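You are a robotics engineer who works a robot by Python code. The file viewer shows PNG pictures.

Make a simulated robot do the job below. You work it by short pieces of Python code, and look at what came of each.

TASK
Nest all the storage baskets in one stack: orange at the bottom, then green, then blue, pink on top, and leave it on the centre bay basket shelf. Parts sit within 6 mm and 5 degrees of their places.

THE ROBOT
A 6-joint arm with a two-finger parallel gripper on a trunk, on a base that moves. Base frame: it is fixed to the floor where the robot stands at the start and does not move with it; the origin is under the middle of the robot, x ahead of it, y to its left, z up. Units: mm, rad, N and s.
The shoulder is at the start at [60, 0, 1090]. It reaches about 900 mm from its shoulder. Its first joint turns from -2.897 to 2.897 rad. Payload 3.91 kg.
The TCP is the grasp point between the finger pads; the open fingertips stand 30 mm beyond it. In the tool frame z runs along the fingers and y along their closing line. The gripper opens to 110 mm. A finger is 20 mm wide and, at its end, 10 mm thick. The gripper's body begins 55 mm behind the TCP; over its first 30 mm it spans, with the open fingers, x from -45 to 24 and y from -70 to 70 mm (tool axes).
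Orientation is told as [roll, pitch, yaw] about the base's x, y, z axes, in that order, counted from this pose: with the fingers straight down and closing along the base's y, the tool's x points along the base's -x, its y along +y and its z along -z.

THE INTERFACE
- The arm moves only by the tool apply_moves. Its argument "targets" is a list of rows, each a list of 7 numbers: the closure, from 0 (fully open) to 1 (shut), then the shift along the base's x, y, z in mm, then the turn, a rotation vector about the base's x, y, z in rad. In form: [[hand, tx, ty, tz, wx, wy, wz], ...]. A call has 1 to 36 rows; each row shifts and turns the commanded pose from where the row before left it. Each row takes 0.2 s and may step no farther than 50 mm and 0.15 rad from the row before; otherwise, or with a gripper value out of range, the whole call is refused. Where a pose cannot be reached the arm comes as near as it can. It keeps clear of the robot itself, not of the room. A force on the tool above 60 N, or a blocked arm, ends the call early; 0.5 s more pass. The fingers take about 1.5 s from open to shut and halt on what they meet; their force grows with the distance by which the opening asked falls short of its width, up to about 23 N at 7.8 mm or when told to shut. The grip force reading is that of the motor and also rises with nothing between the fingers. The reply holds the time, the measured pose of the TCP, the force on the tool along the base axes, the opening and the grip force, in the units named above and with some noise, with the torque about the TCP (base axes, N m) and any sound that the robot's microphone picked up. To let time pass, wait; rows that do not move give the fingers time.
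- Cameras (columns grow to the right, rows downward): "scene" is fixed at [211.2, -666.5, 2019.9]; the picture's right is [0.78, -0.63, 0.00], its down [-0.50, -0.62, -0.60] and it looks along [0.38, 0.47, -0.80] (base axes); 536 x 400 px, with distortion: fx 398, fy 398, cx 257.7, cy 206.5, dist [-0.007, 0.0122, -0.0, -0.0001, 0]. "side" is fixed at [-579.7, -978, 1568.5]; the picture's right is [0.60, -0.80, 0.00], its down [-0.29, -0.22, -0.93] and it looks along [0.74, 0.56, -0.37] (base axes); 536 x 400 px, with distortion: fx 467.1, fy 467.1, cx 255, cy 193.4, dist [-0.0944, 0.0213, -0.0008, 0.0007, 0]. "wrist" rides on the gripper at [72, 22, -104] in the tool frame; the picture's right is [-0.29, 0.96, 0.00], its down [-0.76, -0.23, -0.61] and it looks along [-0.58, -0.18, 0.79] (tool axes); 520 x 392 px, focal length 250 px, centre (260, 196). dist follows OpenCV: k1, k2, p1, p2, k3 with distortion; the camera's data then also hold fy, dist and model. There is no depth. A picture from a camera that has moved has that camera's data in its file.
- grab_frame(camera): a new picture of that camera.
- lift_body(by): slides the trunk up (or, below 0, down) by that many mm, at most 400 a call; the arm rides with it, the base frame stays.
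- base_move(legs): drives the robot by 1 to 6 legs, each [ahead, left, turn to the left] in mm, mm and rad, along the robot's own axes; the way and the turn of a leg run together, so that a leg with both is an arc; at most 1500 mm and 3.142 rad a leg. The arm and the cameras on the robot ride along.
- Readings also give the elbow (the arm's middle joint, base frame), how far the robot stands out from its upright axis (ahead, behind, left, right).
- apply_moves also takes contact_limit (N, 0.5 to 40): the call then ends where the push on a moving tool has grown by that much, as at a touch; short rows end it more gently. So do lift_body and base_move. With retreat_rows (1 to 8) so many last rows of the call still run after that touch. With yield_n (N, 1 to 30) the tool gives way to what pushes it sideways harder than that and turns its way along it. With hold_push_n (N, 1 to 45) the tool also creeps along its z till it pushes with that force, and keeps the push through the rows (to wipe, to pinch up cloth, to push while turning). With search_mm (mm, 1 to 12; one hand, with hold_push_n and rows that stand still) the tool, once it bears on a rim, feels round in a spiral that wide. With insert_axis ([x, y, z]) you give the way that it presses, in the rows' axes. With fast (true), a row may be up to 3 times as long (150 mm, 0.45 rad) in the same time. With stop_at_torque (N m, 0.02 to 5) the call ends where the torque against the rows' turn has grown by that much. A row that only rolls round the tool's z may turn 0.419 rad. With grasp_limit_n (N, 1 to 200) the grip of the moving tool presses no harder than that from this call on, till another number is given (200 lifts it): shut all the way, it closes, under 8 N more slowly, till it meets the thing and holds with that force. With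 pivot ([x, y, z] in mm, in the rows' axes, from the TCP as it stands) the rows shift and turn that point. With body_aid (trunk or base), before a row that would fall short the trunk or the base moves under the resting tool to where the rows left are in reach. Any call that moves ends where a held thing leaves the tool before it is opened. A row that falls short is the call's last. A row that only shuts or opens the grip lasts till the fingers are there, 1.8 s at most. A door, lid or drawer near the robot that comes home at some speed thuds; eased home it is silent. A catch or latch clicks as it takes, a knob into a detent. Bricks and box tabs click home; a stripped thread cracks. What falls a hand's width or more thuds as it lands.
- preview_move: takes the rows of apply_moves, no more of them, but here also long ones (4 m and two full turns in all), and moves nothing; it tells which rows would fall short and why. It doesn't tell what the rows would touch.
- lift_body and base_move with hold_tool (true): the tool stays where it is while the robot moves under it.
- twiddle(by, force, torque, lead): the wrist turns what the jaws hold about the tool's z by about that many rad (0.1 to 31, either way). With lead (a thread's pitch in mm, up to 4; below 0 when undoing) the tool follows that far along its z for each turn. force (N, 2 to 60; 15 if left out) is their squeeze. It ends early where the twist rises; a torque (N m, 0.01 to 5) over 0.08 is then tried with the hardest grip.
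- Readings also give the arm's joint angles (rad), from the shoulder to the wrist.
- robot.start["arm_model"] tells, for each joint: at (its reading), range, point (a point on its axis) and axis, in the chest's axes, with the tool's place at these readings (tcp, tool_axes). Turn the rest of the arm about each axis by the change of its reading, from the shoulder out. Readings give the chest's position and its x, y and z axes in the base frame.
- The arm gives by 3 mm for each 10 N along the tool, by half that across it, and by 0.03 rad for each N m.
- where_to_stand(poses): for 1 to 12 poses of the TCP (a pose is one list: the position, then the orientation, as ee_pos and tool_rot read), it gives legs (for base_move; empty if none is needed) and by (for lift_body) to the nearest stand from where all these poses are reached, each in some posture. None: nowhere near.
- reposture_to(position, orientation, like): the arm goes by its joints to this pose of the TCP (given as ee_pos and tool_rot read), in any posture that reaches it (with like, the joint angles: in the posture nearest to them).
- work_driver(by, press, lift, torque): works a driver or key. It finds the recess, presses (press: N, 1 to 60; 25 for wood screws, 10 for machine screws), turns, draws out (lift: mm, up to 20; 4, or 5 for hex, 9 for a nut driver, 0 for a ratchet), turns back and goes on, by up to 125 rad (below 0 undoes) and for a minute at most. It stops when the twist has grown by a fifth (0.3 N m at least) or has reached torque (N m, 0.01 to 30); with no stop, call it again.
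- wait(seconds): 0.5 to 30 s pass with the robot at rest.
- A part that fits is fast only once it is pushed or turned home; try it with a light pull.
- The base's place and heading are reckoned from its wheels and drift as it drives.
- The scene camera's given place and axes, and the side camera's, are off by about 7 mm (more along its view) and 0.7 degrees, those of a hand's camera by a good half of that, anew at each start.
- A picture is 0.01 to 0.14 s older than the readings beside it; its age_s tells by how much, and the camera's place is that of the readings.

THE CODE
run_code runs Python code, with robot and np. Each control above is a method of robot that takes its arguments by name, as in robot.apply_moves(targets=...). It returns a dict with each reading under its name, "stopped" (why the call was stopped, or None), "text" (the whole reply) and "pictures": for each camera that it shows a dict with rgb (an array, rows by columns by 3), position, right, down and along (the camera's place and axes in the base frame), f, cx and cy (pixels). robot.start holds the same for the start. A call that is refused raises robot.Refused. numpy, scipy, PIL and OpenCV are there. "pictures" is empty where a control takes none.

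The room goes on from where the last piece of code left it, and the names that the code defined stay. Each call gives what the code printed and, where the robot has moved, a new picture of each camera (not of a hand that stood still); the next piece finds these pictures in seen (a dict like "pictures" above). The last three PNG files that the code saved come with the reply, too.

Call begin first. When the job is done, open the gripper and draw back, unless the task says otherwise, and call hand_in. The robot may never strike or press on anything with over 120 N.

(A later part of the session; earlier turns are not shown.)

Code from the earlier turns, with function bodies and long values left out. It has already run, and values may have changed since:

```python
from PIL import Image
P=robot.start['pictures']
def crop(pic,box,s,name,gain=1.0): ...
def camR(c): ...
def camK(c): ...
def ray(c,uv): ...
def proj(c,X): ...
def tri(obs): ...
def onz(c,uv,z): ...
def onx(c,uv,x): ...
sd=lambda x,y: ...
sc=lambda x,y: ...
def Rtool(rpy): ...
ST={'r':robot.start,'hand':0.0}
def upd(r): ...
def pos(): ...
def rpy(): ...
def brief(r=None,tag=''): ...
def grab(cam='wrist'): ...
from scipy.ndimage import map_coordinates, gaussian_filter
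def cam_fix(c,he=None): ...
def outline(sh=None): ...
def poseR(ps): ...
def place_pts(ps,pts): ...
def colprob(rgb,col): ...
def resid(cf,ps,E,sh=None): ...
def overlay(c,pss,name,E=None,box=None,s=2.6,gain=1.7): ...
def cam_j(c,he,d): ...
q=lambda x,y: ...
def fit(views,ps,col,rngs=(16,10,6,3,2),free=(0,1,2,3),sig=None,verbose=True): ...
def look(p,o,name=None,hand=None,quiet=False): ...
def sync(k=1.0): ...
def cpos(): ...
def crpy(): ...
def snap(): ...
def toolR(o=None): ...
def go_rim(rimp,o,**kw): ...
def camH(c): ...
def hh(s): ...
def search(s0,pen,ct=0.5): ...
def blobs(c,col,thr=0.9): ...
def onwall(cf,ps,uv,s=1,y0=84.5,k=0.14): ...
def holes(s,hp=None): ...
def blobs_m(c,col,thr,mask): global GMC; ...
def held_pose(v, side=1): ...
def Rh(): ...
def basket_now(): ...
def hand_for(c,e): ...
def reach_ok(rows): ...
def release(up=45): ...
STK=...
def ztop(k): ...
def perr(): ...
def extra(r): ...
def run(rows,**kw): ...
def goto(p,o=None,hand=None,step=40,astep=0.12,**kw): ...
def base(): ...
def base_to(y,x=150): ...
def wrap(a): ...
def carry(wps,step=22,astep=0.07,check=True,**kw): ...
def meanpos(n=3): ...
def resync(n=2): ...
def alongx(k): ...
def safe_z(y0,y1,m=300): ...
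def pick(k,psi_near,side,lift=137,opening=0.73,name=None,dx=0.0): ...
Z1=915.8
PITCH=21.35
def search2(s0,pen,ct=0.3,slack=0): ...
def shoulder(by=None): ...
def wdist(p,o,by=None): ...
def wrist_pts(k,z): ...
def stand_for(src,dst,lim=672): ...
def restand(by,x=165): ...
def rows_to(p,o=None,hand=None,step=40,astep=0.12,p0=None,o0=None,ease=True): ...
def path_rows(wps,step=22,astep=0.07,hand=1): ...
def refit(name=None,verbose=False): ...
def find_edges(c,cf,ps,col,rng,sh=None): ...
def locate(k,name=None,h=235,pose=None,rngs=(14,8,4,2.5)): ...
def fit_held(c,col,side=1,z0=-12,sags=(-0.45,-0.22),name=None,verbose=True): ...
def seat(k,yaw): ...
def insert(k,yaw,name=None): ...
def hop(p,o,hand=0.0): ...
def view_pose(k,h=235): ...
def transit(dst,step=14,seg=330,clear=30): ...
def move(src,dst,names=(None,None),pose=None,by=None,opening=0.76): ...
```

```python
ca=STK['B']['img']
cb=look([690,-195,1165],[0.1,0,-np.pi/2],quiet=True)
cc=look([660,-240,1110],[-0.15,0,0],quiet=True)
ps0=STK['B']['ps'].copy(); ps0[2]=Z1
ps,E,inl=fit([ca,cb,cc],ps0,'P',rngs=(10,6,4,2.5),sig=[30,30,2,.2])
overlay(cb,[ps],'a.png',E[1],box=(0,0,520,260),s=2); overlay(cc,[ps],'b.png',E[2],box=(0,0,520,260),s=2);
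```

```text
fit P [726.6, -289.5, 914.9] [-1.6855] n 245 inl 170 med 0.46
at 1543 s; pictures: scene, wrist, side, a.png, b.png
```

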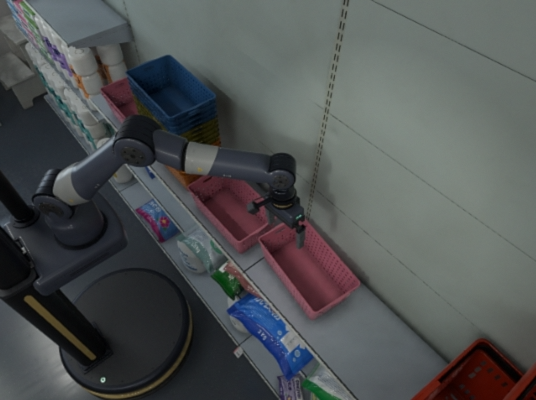

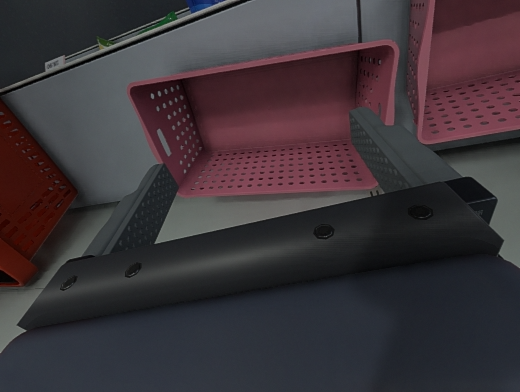

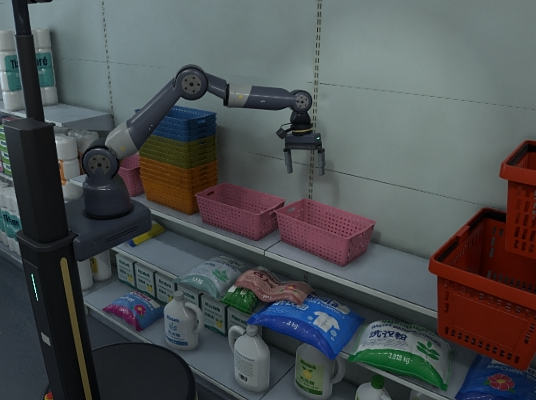

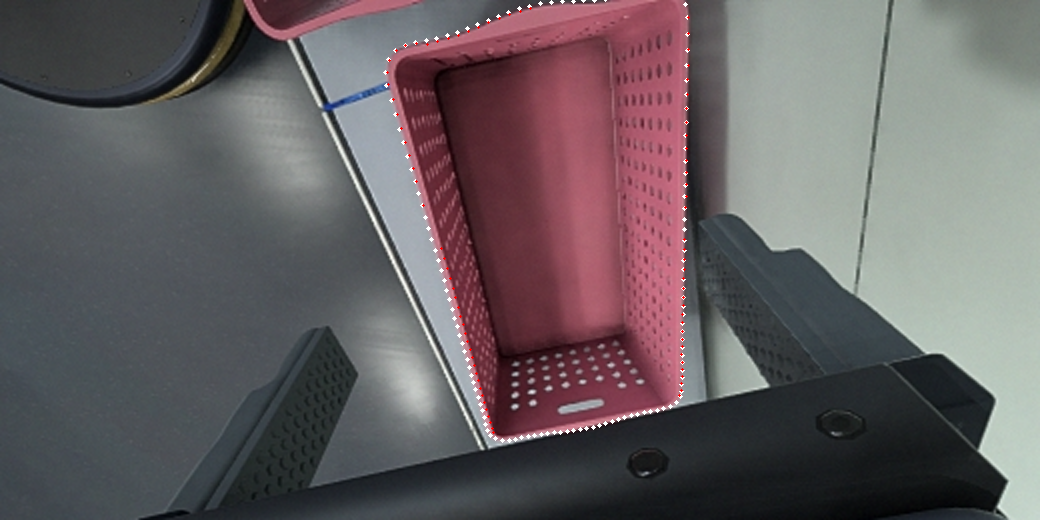

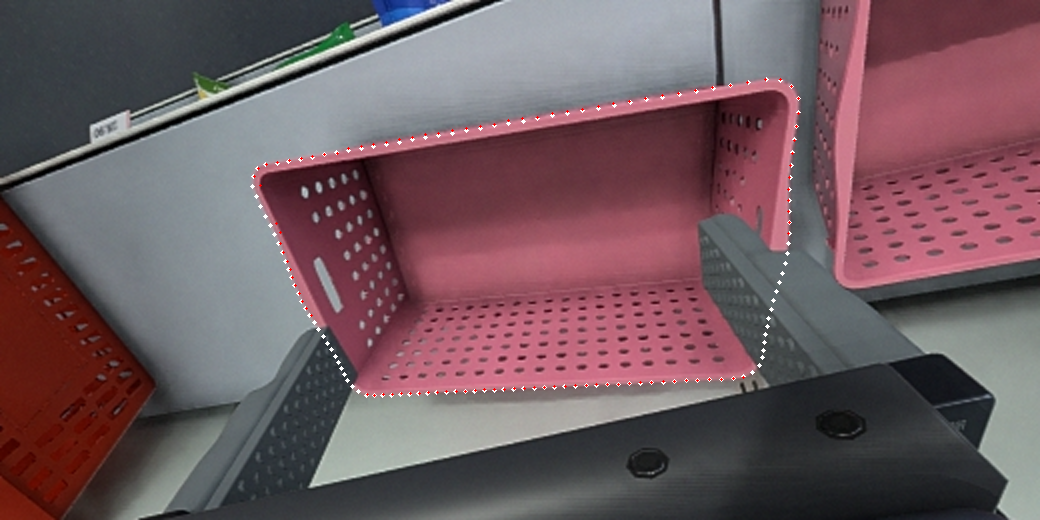

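```python
STK['B']['ps']=ps
pick('B',-np.pi/2,1,opening=0.76); yaw=transit('F'); insert('F',yaw); locate('F'); STK['F']['epoch']=ST['epoch']
move('A','F')
```

```text
grip err [-1.9, -3.6, 0.2] F [0.3, -0.5, 0.2] w 5.1
held P [-0.353, -0.003, -9.412, 2.393, 0.004, -4.177] score 68
lifted [-0.14, 0.26, -1.39] T [0.0, 0.12, -0.02] w 4.9
 [sag -0.352 pitch -0.002 z -9.4 sc 67] [sag -0.348 pitch 0.003 z -9.5 sc 63] [sag -0.354 pitch -0.000 z -9.5 sc 67]
 [sag -0.355 pitch -0.000 z -9.5 sc 67] [sag -0.360 pitch -0.000 z -8.4 sc 63]STOPPED stopped in row 11: the force on the tool changed by as much as was asked; the commanded po
 seat: at [704.9, 400.1, 1221.2] expected z 1214.7 F [0.4, 0.7, -0.7]
released t 1585.6 p [611.6, 399.9, 1228.0] rot [0.356, 0.003, -1.602] F [0.3, -0.4, 0.2] T [0.0, -0.06, 0.02] w 15.2 gf 0.1 stop None
locate F OOOOOGGGGGBBBBP [705.5, 401.5, 1215.5] 1.5365 moved [0.3, 1.3, 0.8] -0.004 inl 58 / 61
== move P A > F
locate A P [686.6, 52.3, 915.0] 1.5665 moved [-2.0, 0.2, -0.8] 0.0 inl 93 / 99
grip err [-0.2, 1.1, 0.6] F [0.2, 0.4, 1.5] w 5.2
held P [-0.347, -0.001, -10.048, 2.228, 0.004, 1.403] score 70
lifted [0.03, 0.1, -1.38] T [0.02, 0.1, -0.04] w 5.0
 [sag -0.350 pitch 0.001 z -9.7 sc 69] [sag -0.341 pitch 0.005 z -10.0 sc 65]
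 [sag -0.342 pitch 0.006 z -9.9 sc 65] [sag -0.347 pitch 0.005 z -9.0 sc 60]STOPPED stopped in row 11: the force on the tool changed by as much as was asked; the commanded po
 seat: at [705.1, 402.0, 1240.8] expected z 1236.0 F [0.0, -0.8, -1.2]
released t 1635.4 p [613.1, 407.2, 1248.8] rot [0.343, -0.006, -1.616] F [0.2, -0.2, -1.1] T [-0.01, 0.02, 0.0] w 15.0 gf 0.0 stop None
locate F OOOOOGGGGGBBBBPP [705.5, 401.2, 1237.0] 1.5252 moved [0.0, -0.3, 1.0] -0.011 inl 69 / 70
at 1643 s; pictures: scene, wrist, side
```

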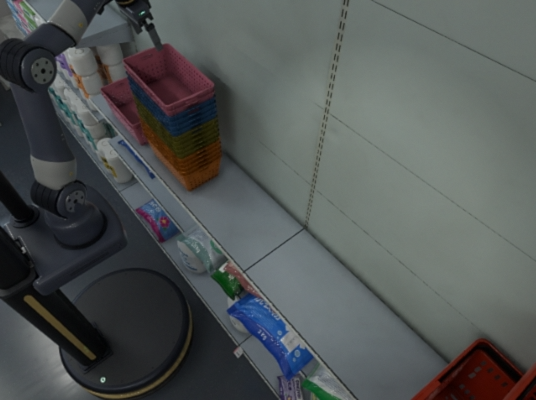

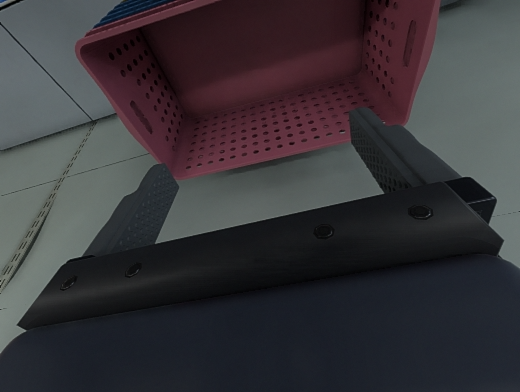

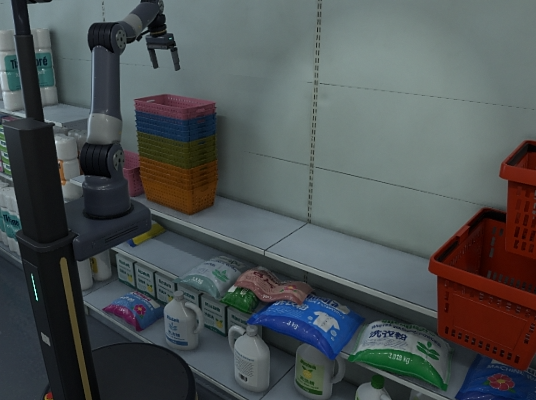

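```python
def move_last(by=None):
    if by is not None: restand(by); ST['epoch']+=1; STK['F']['ps'][1]+=4; locate('F')
    locate('T'); STK['F']['ps'][3]+=0.012
    pick('T',-np.pi/2,1,opening=0.76); yaw=transit('F'); insert('F',yaw); locate('F')
move_last(470)
move_last()
```

```text
base [167.1, 480.0, -0.002]
locate F OOOOOGGGGGBBBBPP [706.6, 407.2, 1235.9] 1.5235 moved [1.1, 2.1, -0.1] -0.002 inl 72 / 72
WARN pose error [ 1.3 -1.7  4.3] 0.006 rows 12 dt 3.6 [-0.552, 0.367, 0.0, 1.007, 0.0, 1.763, 0.545]
locate T PP [691.3, 745.5, 935.8] 1.547 moved [1.2, 0.5, -1.3] 0.0 inl 80 / 80
grip err [-1.2, 1.3, 1.2] F [0.2, -0.4, 0.2] w 4.7
held P [-0.347, 0.002, -8.974, 1.145, 0.006, 2.043] score 57
lifted [0.08, -0.28, -1.3] T [-0.01, 0.1, 0.01] w 5.0
 [sag -0.345 pitch 0.006 z -9.6 sc 63] [sag -0.350 pitch 0.010 z -8.7 sc 64]
 [sag -0.350 pitch 0.008 z -8.8 sc 63] [sag -0.355 pitch 0.007 z -8.1 sc 59]STOPPED stopped in row 11: the force on the tool changed by as much as was asked; the commanded po
 seat: at [707.3, 407.6, 1263.3] expected z 1257.4 F [-1.2, 0.6, -0.9]
released t 1693.8 p [615.9, 412.7, 1270.5] rot [0.35, -0.003, -1.615] F [0.0, 0.8, -1.2] T [0.0, 0.01, -0.03] w 15.1 gf 0.1 stop None
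locate F OOOOOGGGGGBBBBPPP [709.2, 407.5, 1258.5] 1.525 moved [2.5, 0.3, 1.1] -0.011 inl 70 / 70
locate T P [689.8, 744.8, 914.6] 1.5426 moved [-1.5, -0.7, -1.2] -0.004 inl 100 / 100
grip err [1.5, 1.0, 0.3] F [-0.6, -0.4, 0.3] w 4.9
held P [-0.34, -0.002, -9.021, 2.277, 0.003, 1.029] score 65
lifted [0.14, 0.19, -1.43] T [0.06, 0.14, 0.02] w 5.2
 [sag -0.340 pitch -0.003 z -10.1 sc 66] [sag -0.331 pitch 0.000 z -10.0 sc 65]
 [sag -0.332 pitch 0.000 z -10.0 sc 65] [sag -0.336 pitch 0.000 z -9.2 sc 66]STOPPED stopped in row 11: the force on the tool changed by as much as was asked; the commanded po
 seat: at [710.6, 408.9, 1286.3] expected z 1278.8 F [-1.5, 0.3, -0.9]
released t 1744.9 p [619.9, 413.5, 1296.8] rot [0.331, 0.002, -1.607] F [-0.2, 0.5, 0.3] T [0.02, 0.04, -0.03] w 15.1 gf 0.1 stop None
locate F OOOOOGGGGGBBBBPPPP [709.2, 407.4, 1279.1] 1.5332 moved [0.0, -0.1, 0.4] -0.004 inl 70 / 70
at 1752 s; pictures: scene, wrist, side
```

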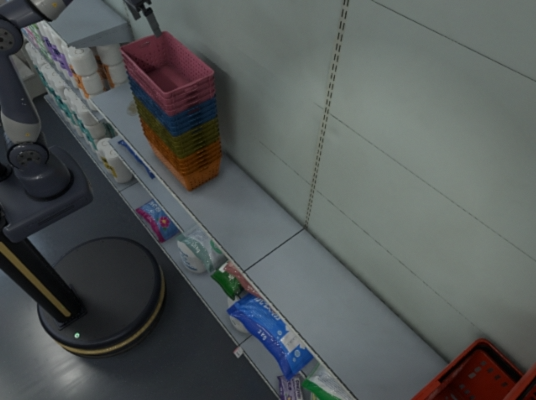

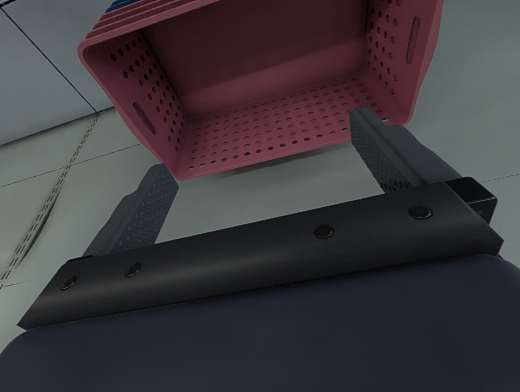

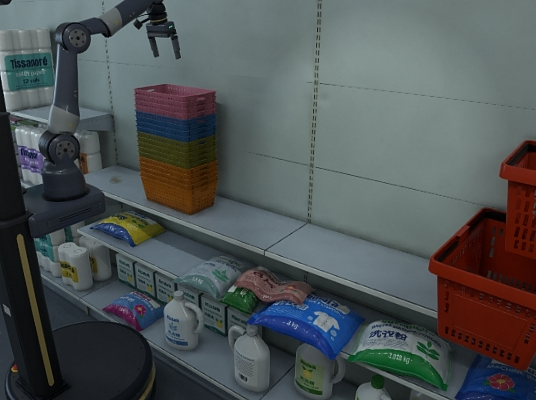

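```python
top=STK['F']['ps'].copy()
goto([560,470,1420],[0,-0.1,0]); goto([480,300,1380],[0,0,0]); goto([480,200,1250],[0,0,0])
base_to(330,x=40)
c7=look([400,0,1190],[0,-0.85,0.95],quiet=True)
c8=look([400,0,1260],[0,-1.15,0.95],quiet=True)
for c,n in ((c7,'a.png'),(c8,'b.png')):
    overlay(c,[np.r_[top[0],top[1]-3,Z1+PITCH*i,top[3]] for i in (0,17)],n,box=(120,0,420,230),s=4,gain=1.9)
crop(grab('side'),(115,70,245,225),6,'c.png',2.0)
```

```text
base [35.8, 323.4, -0.01]
at 1767 s; pictures: scene, wrist, side, a.png, b.png, c.png
```

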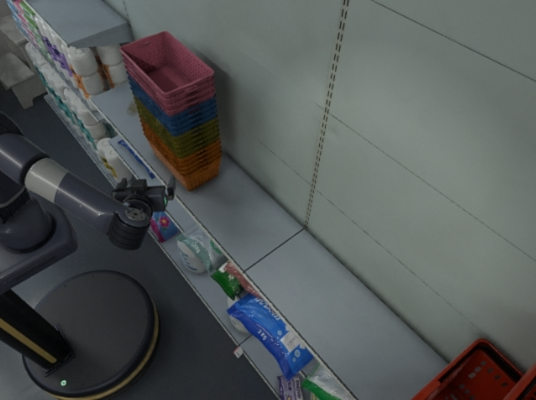

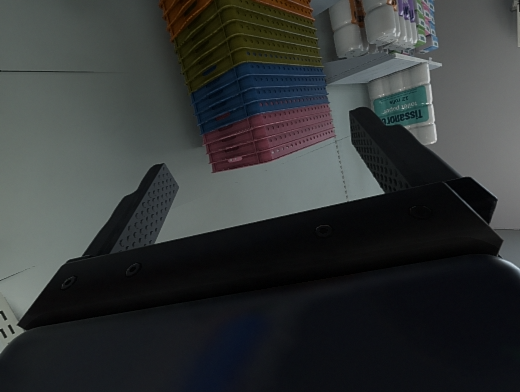

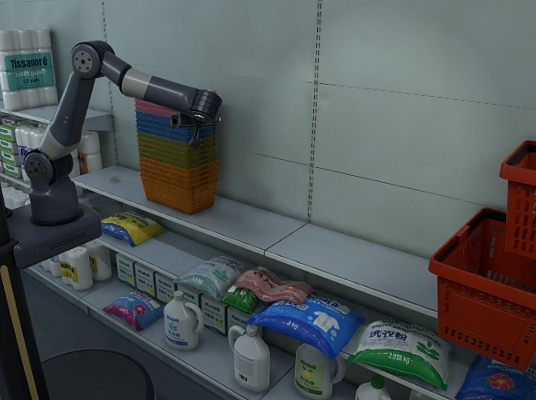

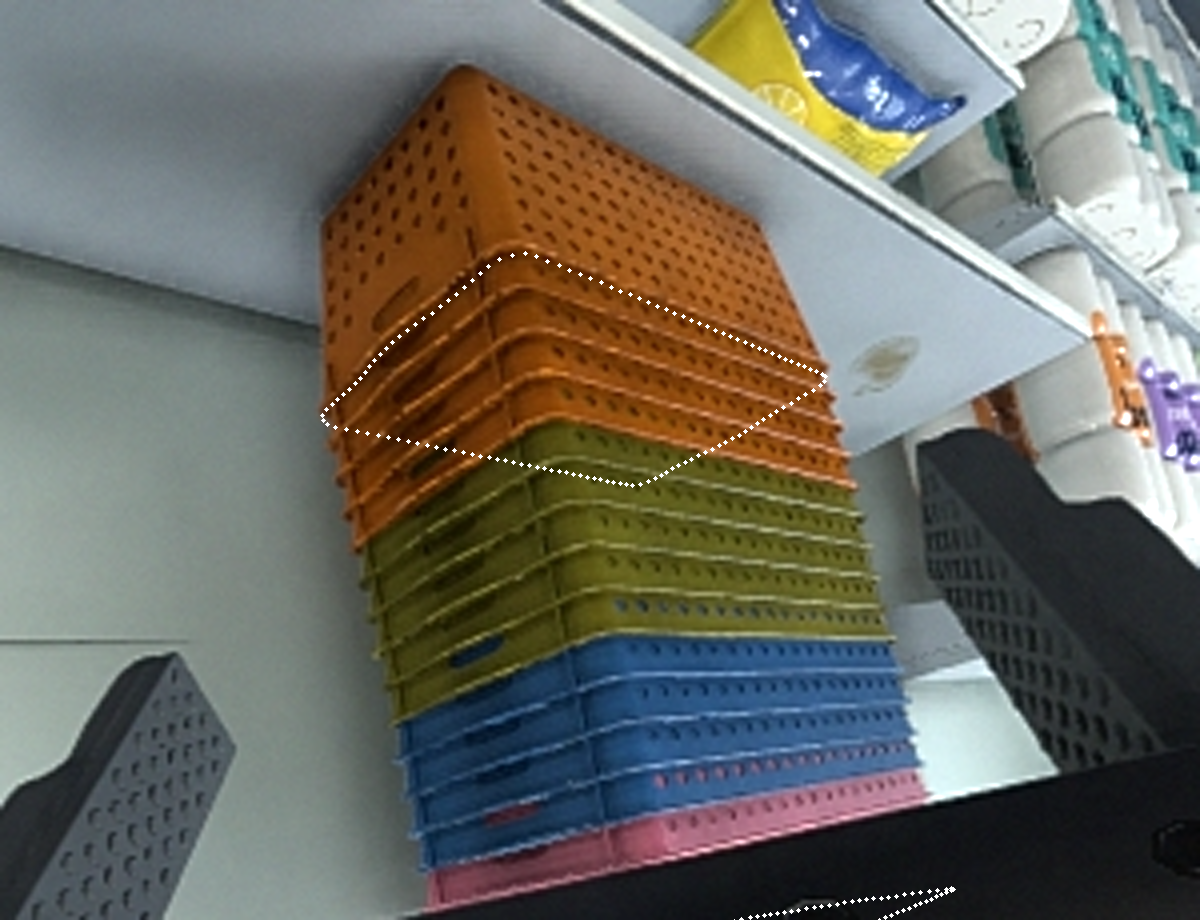

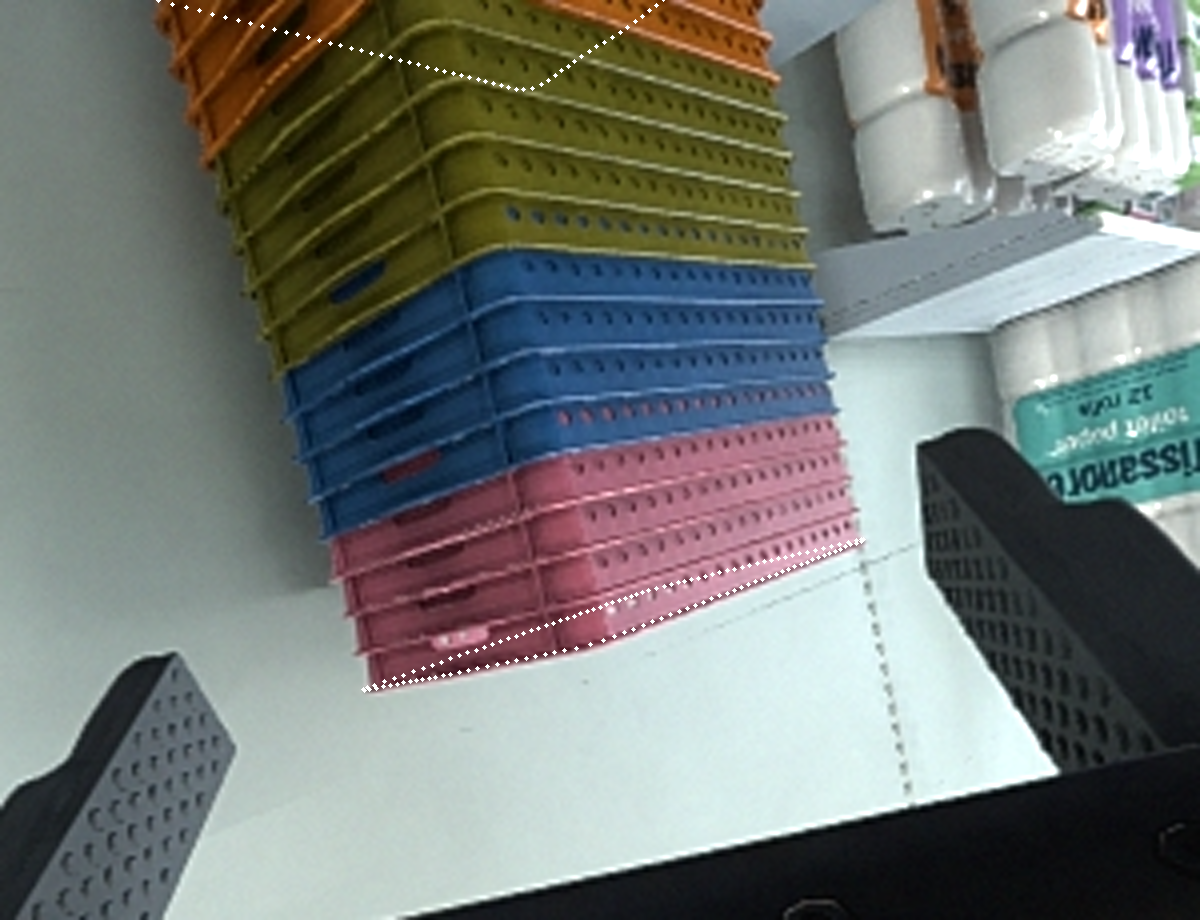

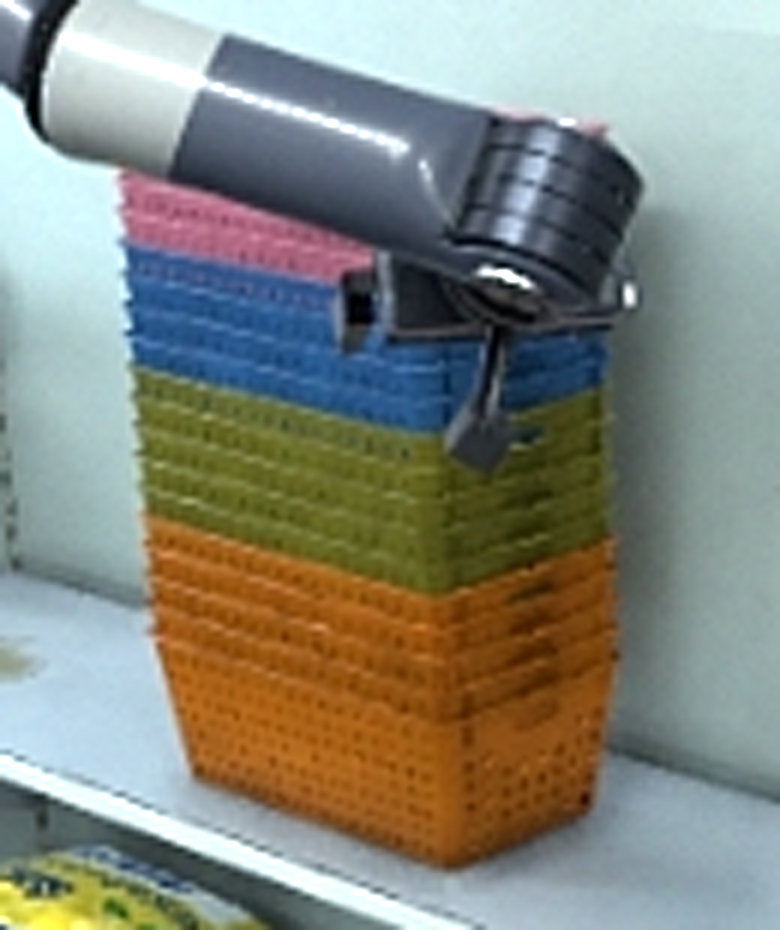

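```python
def up(c,name,s=2.2):
    im=c['rgb'][:300][::-1,::-1]; crop(np.ascontiguousarray(im),(0,0,520,300),s,name,1.9)
goto([420,0,1300],[0,-0.3,0.3])
cR=look([330,-150,1420],[0,-0.75,-0.85],quiet=True); up(cR,'a.png')
goto([420,100,1350],[0,0,0]); goto([400,550,1400],[0,0,0.5])
cL=look([280,800,1420],[0,-0.8,1.45],quiet=True); up(cL,'b.png')
```

```text
at 1785 s; pictures: scene, wrist, side, a.png, b.png
```

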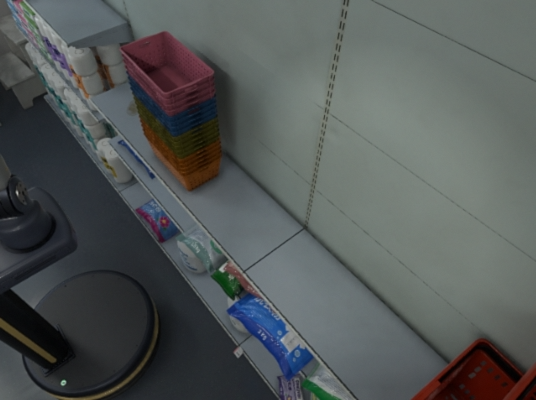

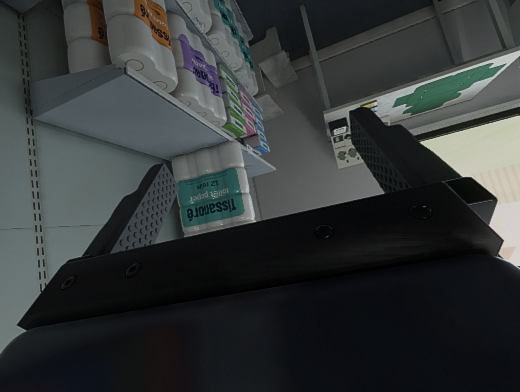

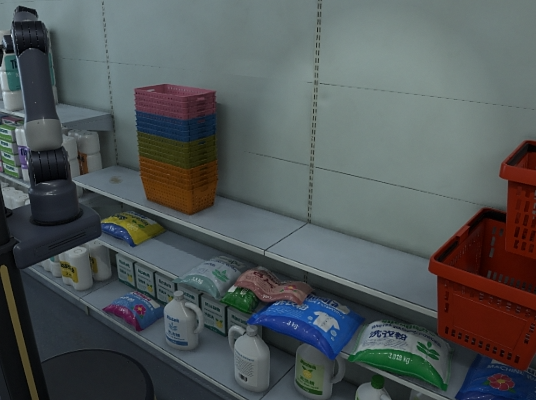

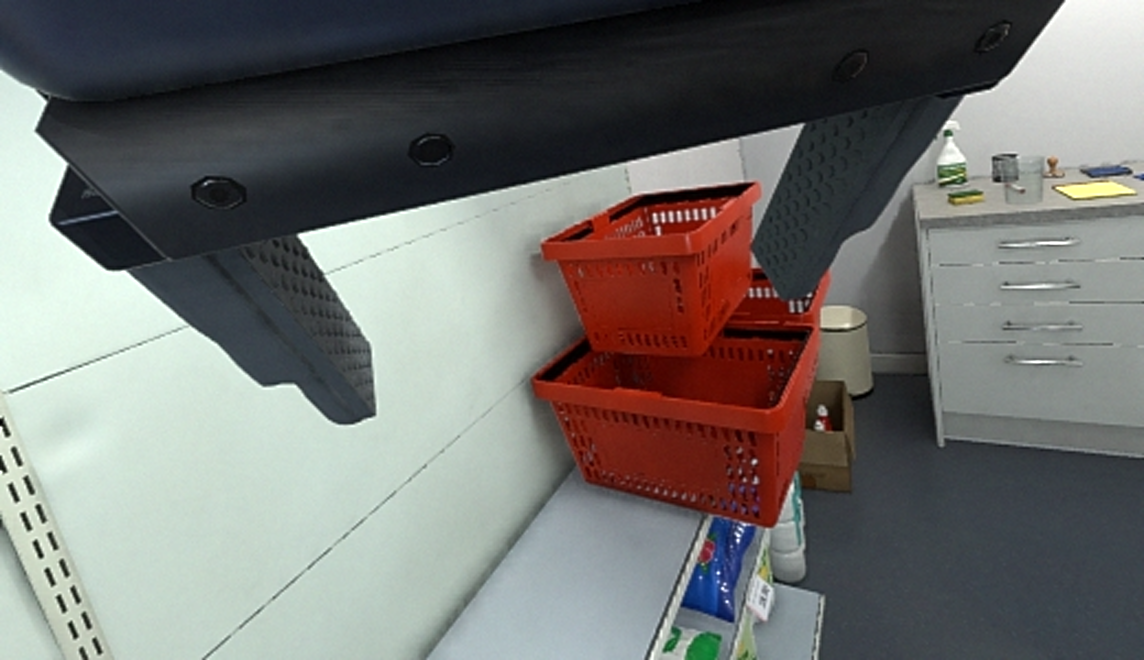

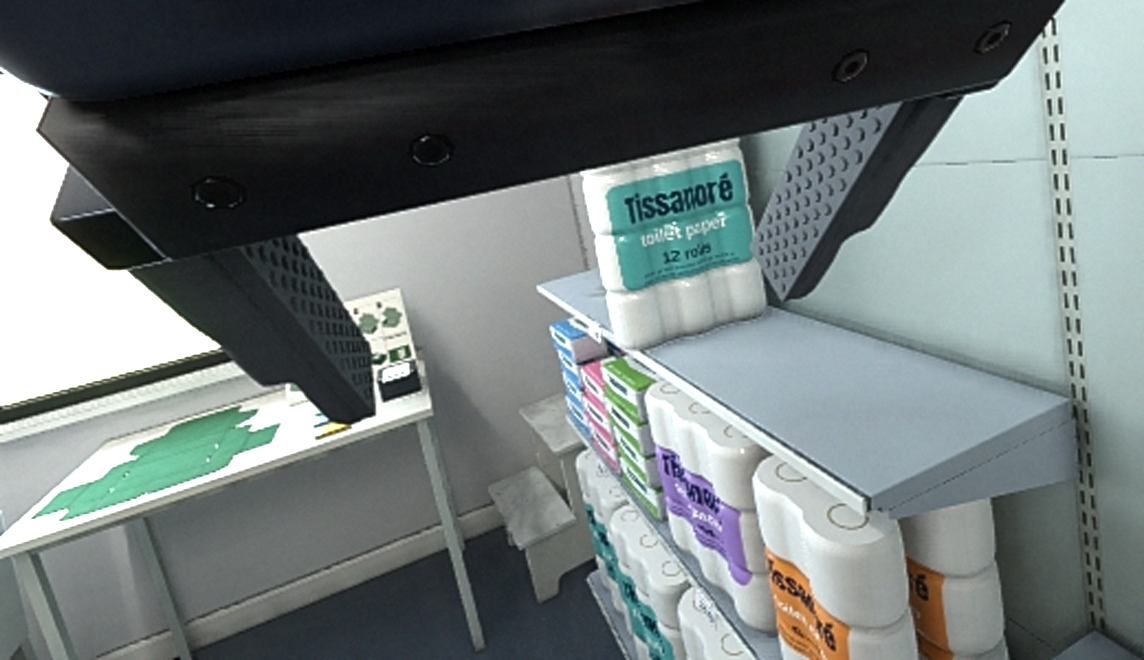

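```python
goto([380,550,1380],[0,0,0.4]); goto([400,300,1300],[0,0,0]); goto([260,70,1265],[0,0,0])
base_to(0,x=5); upd(robot.wait(seconds=5)); brief()
out=[]
for k in ('side','scene'):
    a=P[k]['rgb'].astype(np.float32); b=grab(k)['rgb'].astype(np.float32); b*=np.median(a)/np.median(b)
    d=np.abs(gaussian_filter(a-b,(0.8,0.8,0))).max(2)
    out.append(np.hstack([np.clip(b*1.6,0,255),np.repeat(np.clip(d*5,0,255)[...,None],3,2)]))
Image.fromarray(np.vstack(out).astype(np.uint8)).save('a.png')
```

```text
base [3.1, -18.3, 0.015]
 t 1801.1 p [237.2, -264.3, 1265.5] rot [-0.001, -0.003, 0.013] F [0.5, -0.6, 0.2] T [-0.02, 0.01, 0.01] w 110.1 gf 0.0 stop None
at 1801 s; pictures: scene, wrist, side, a.png
```

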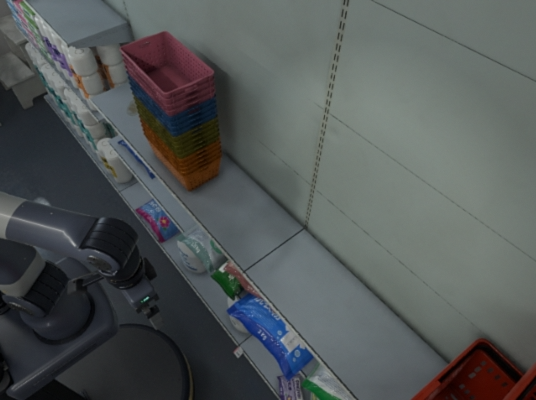

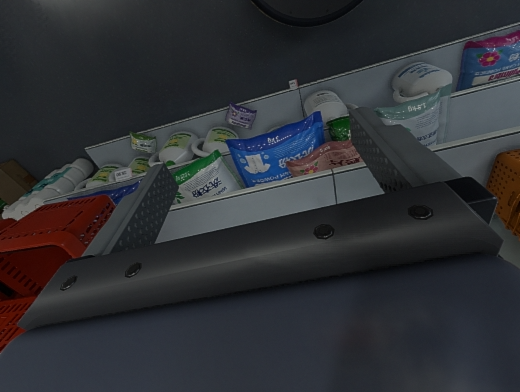

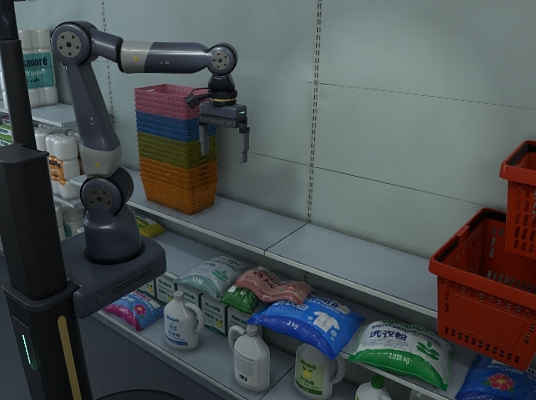

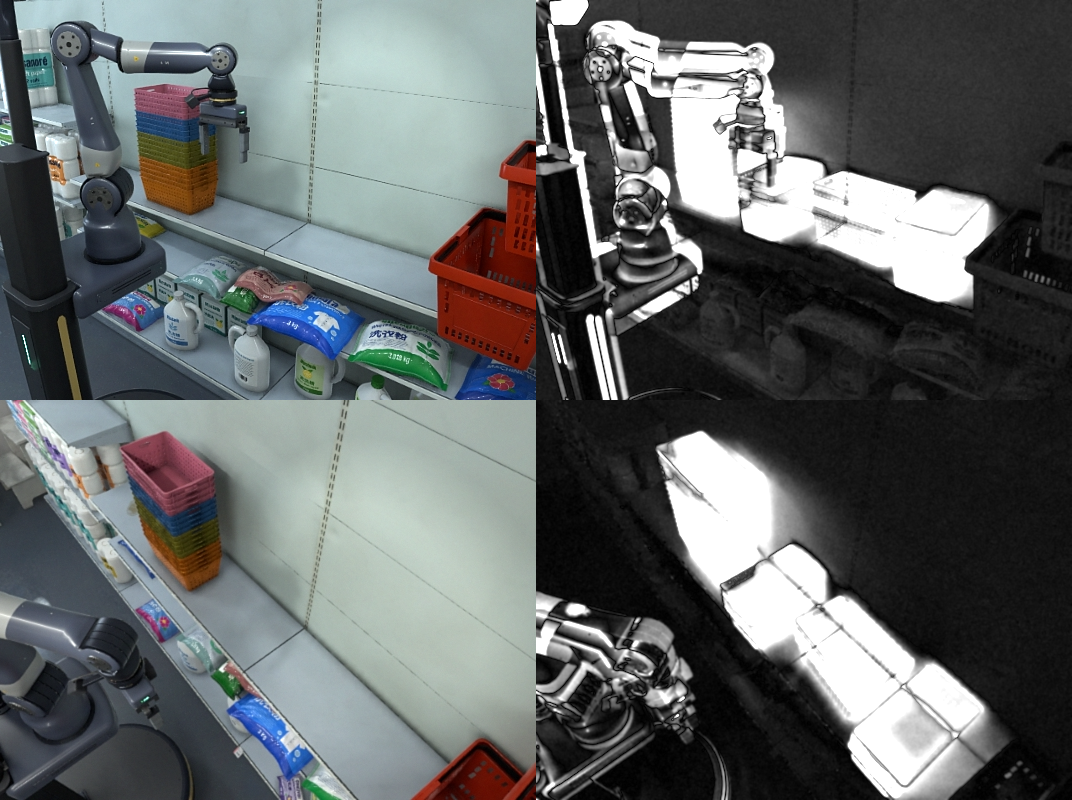

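Request:
hand_in()

```text
Handed in.
```

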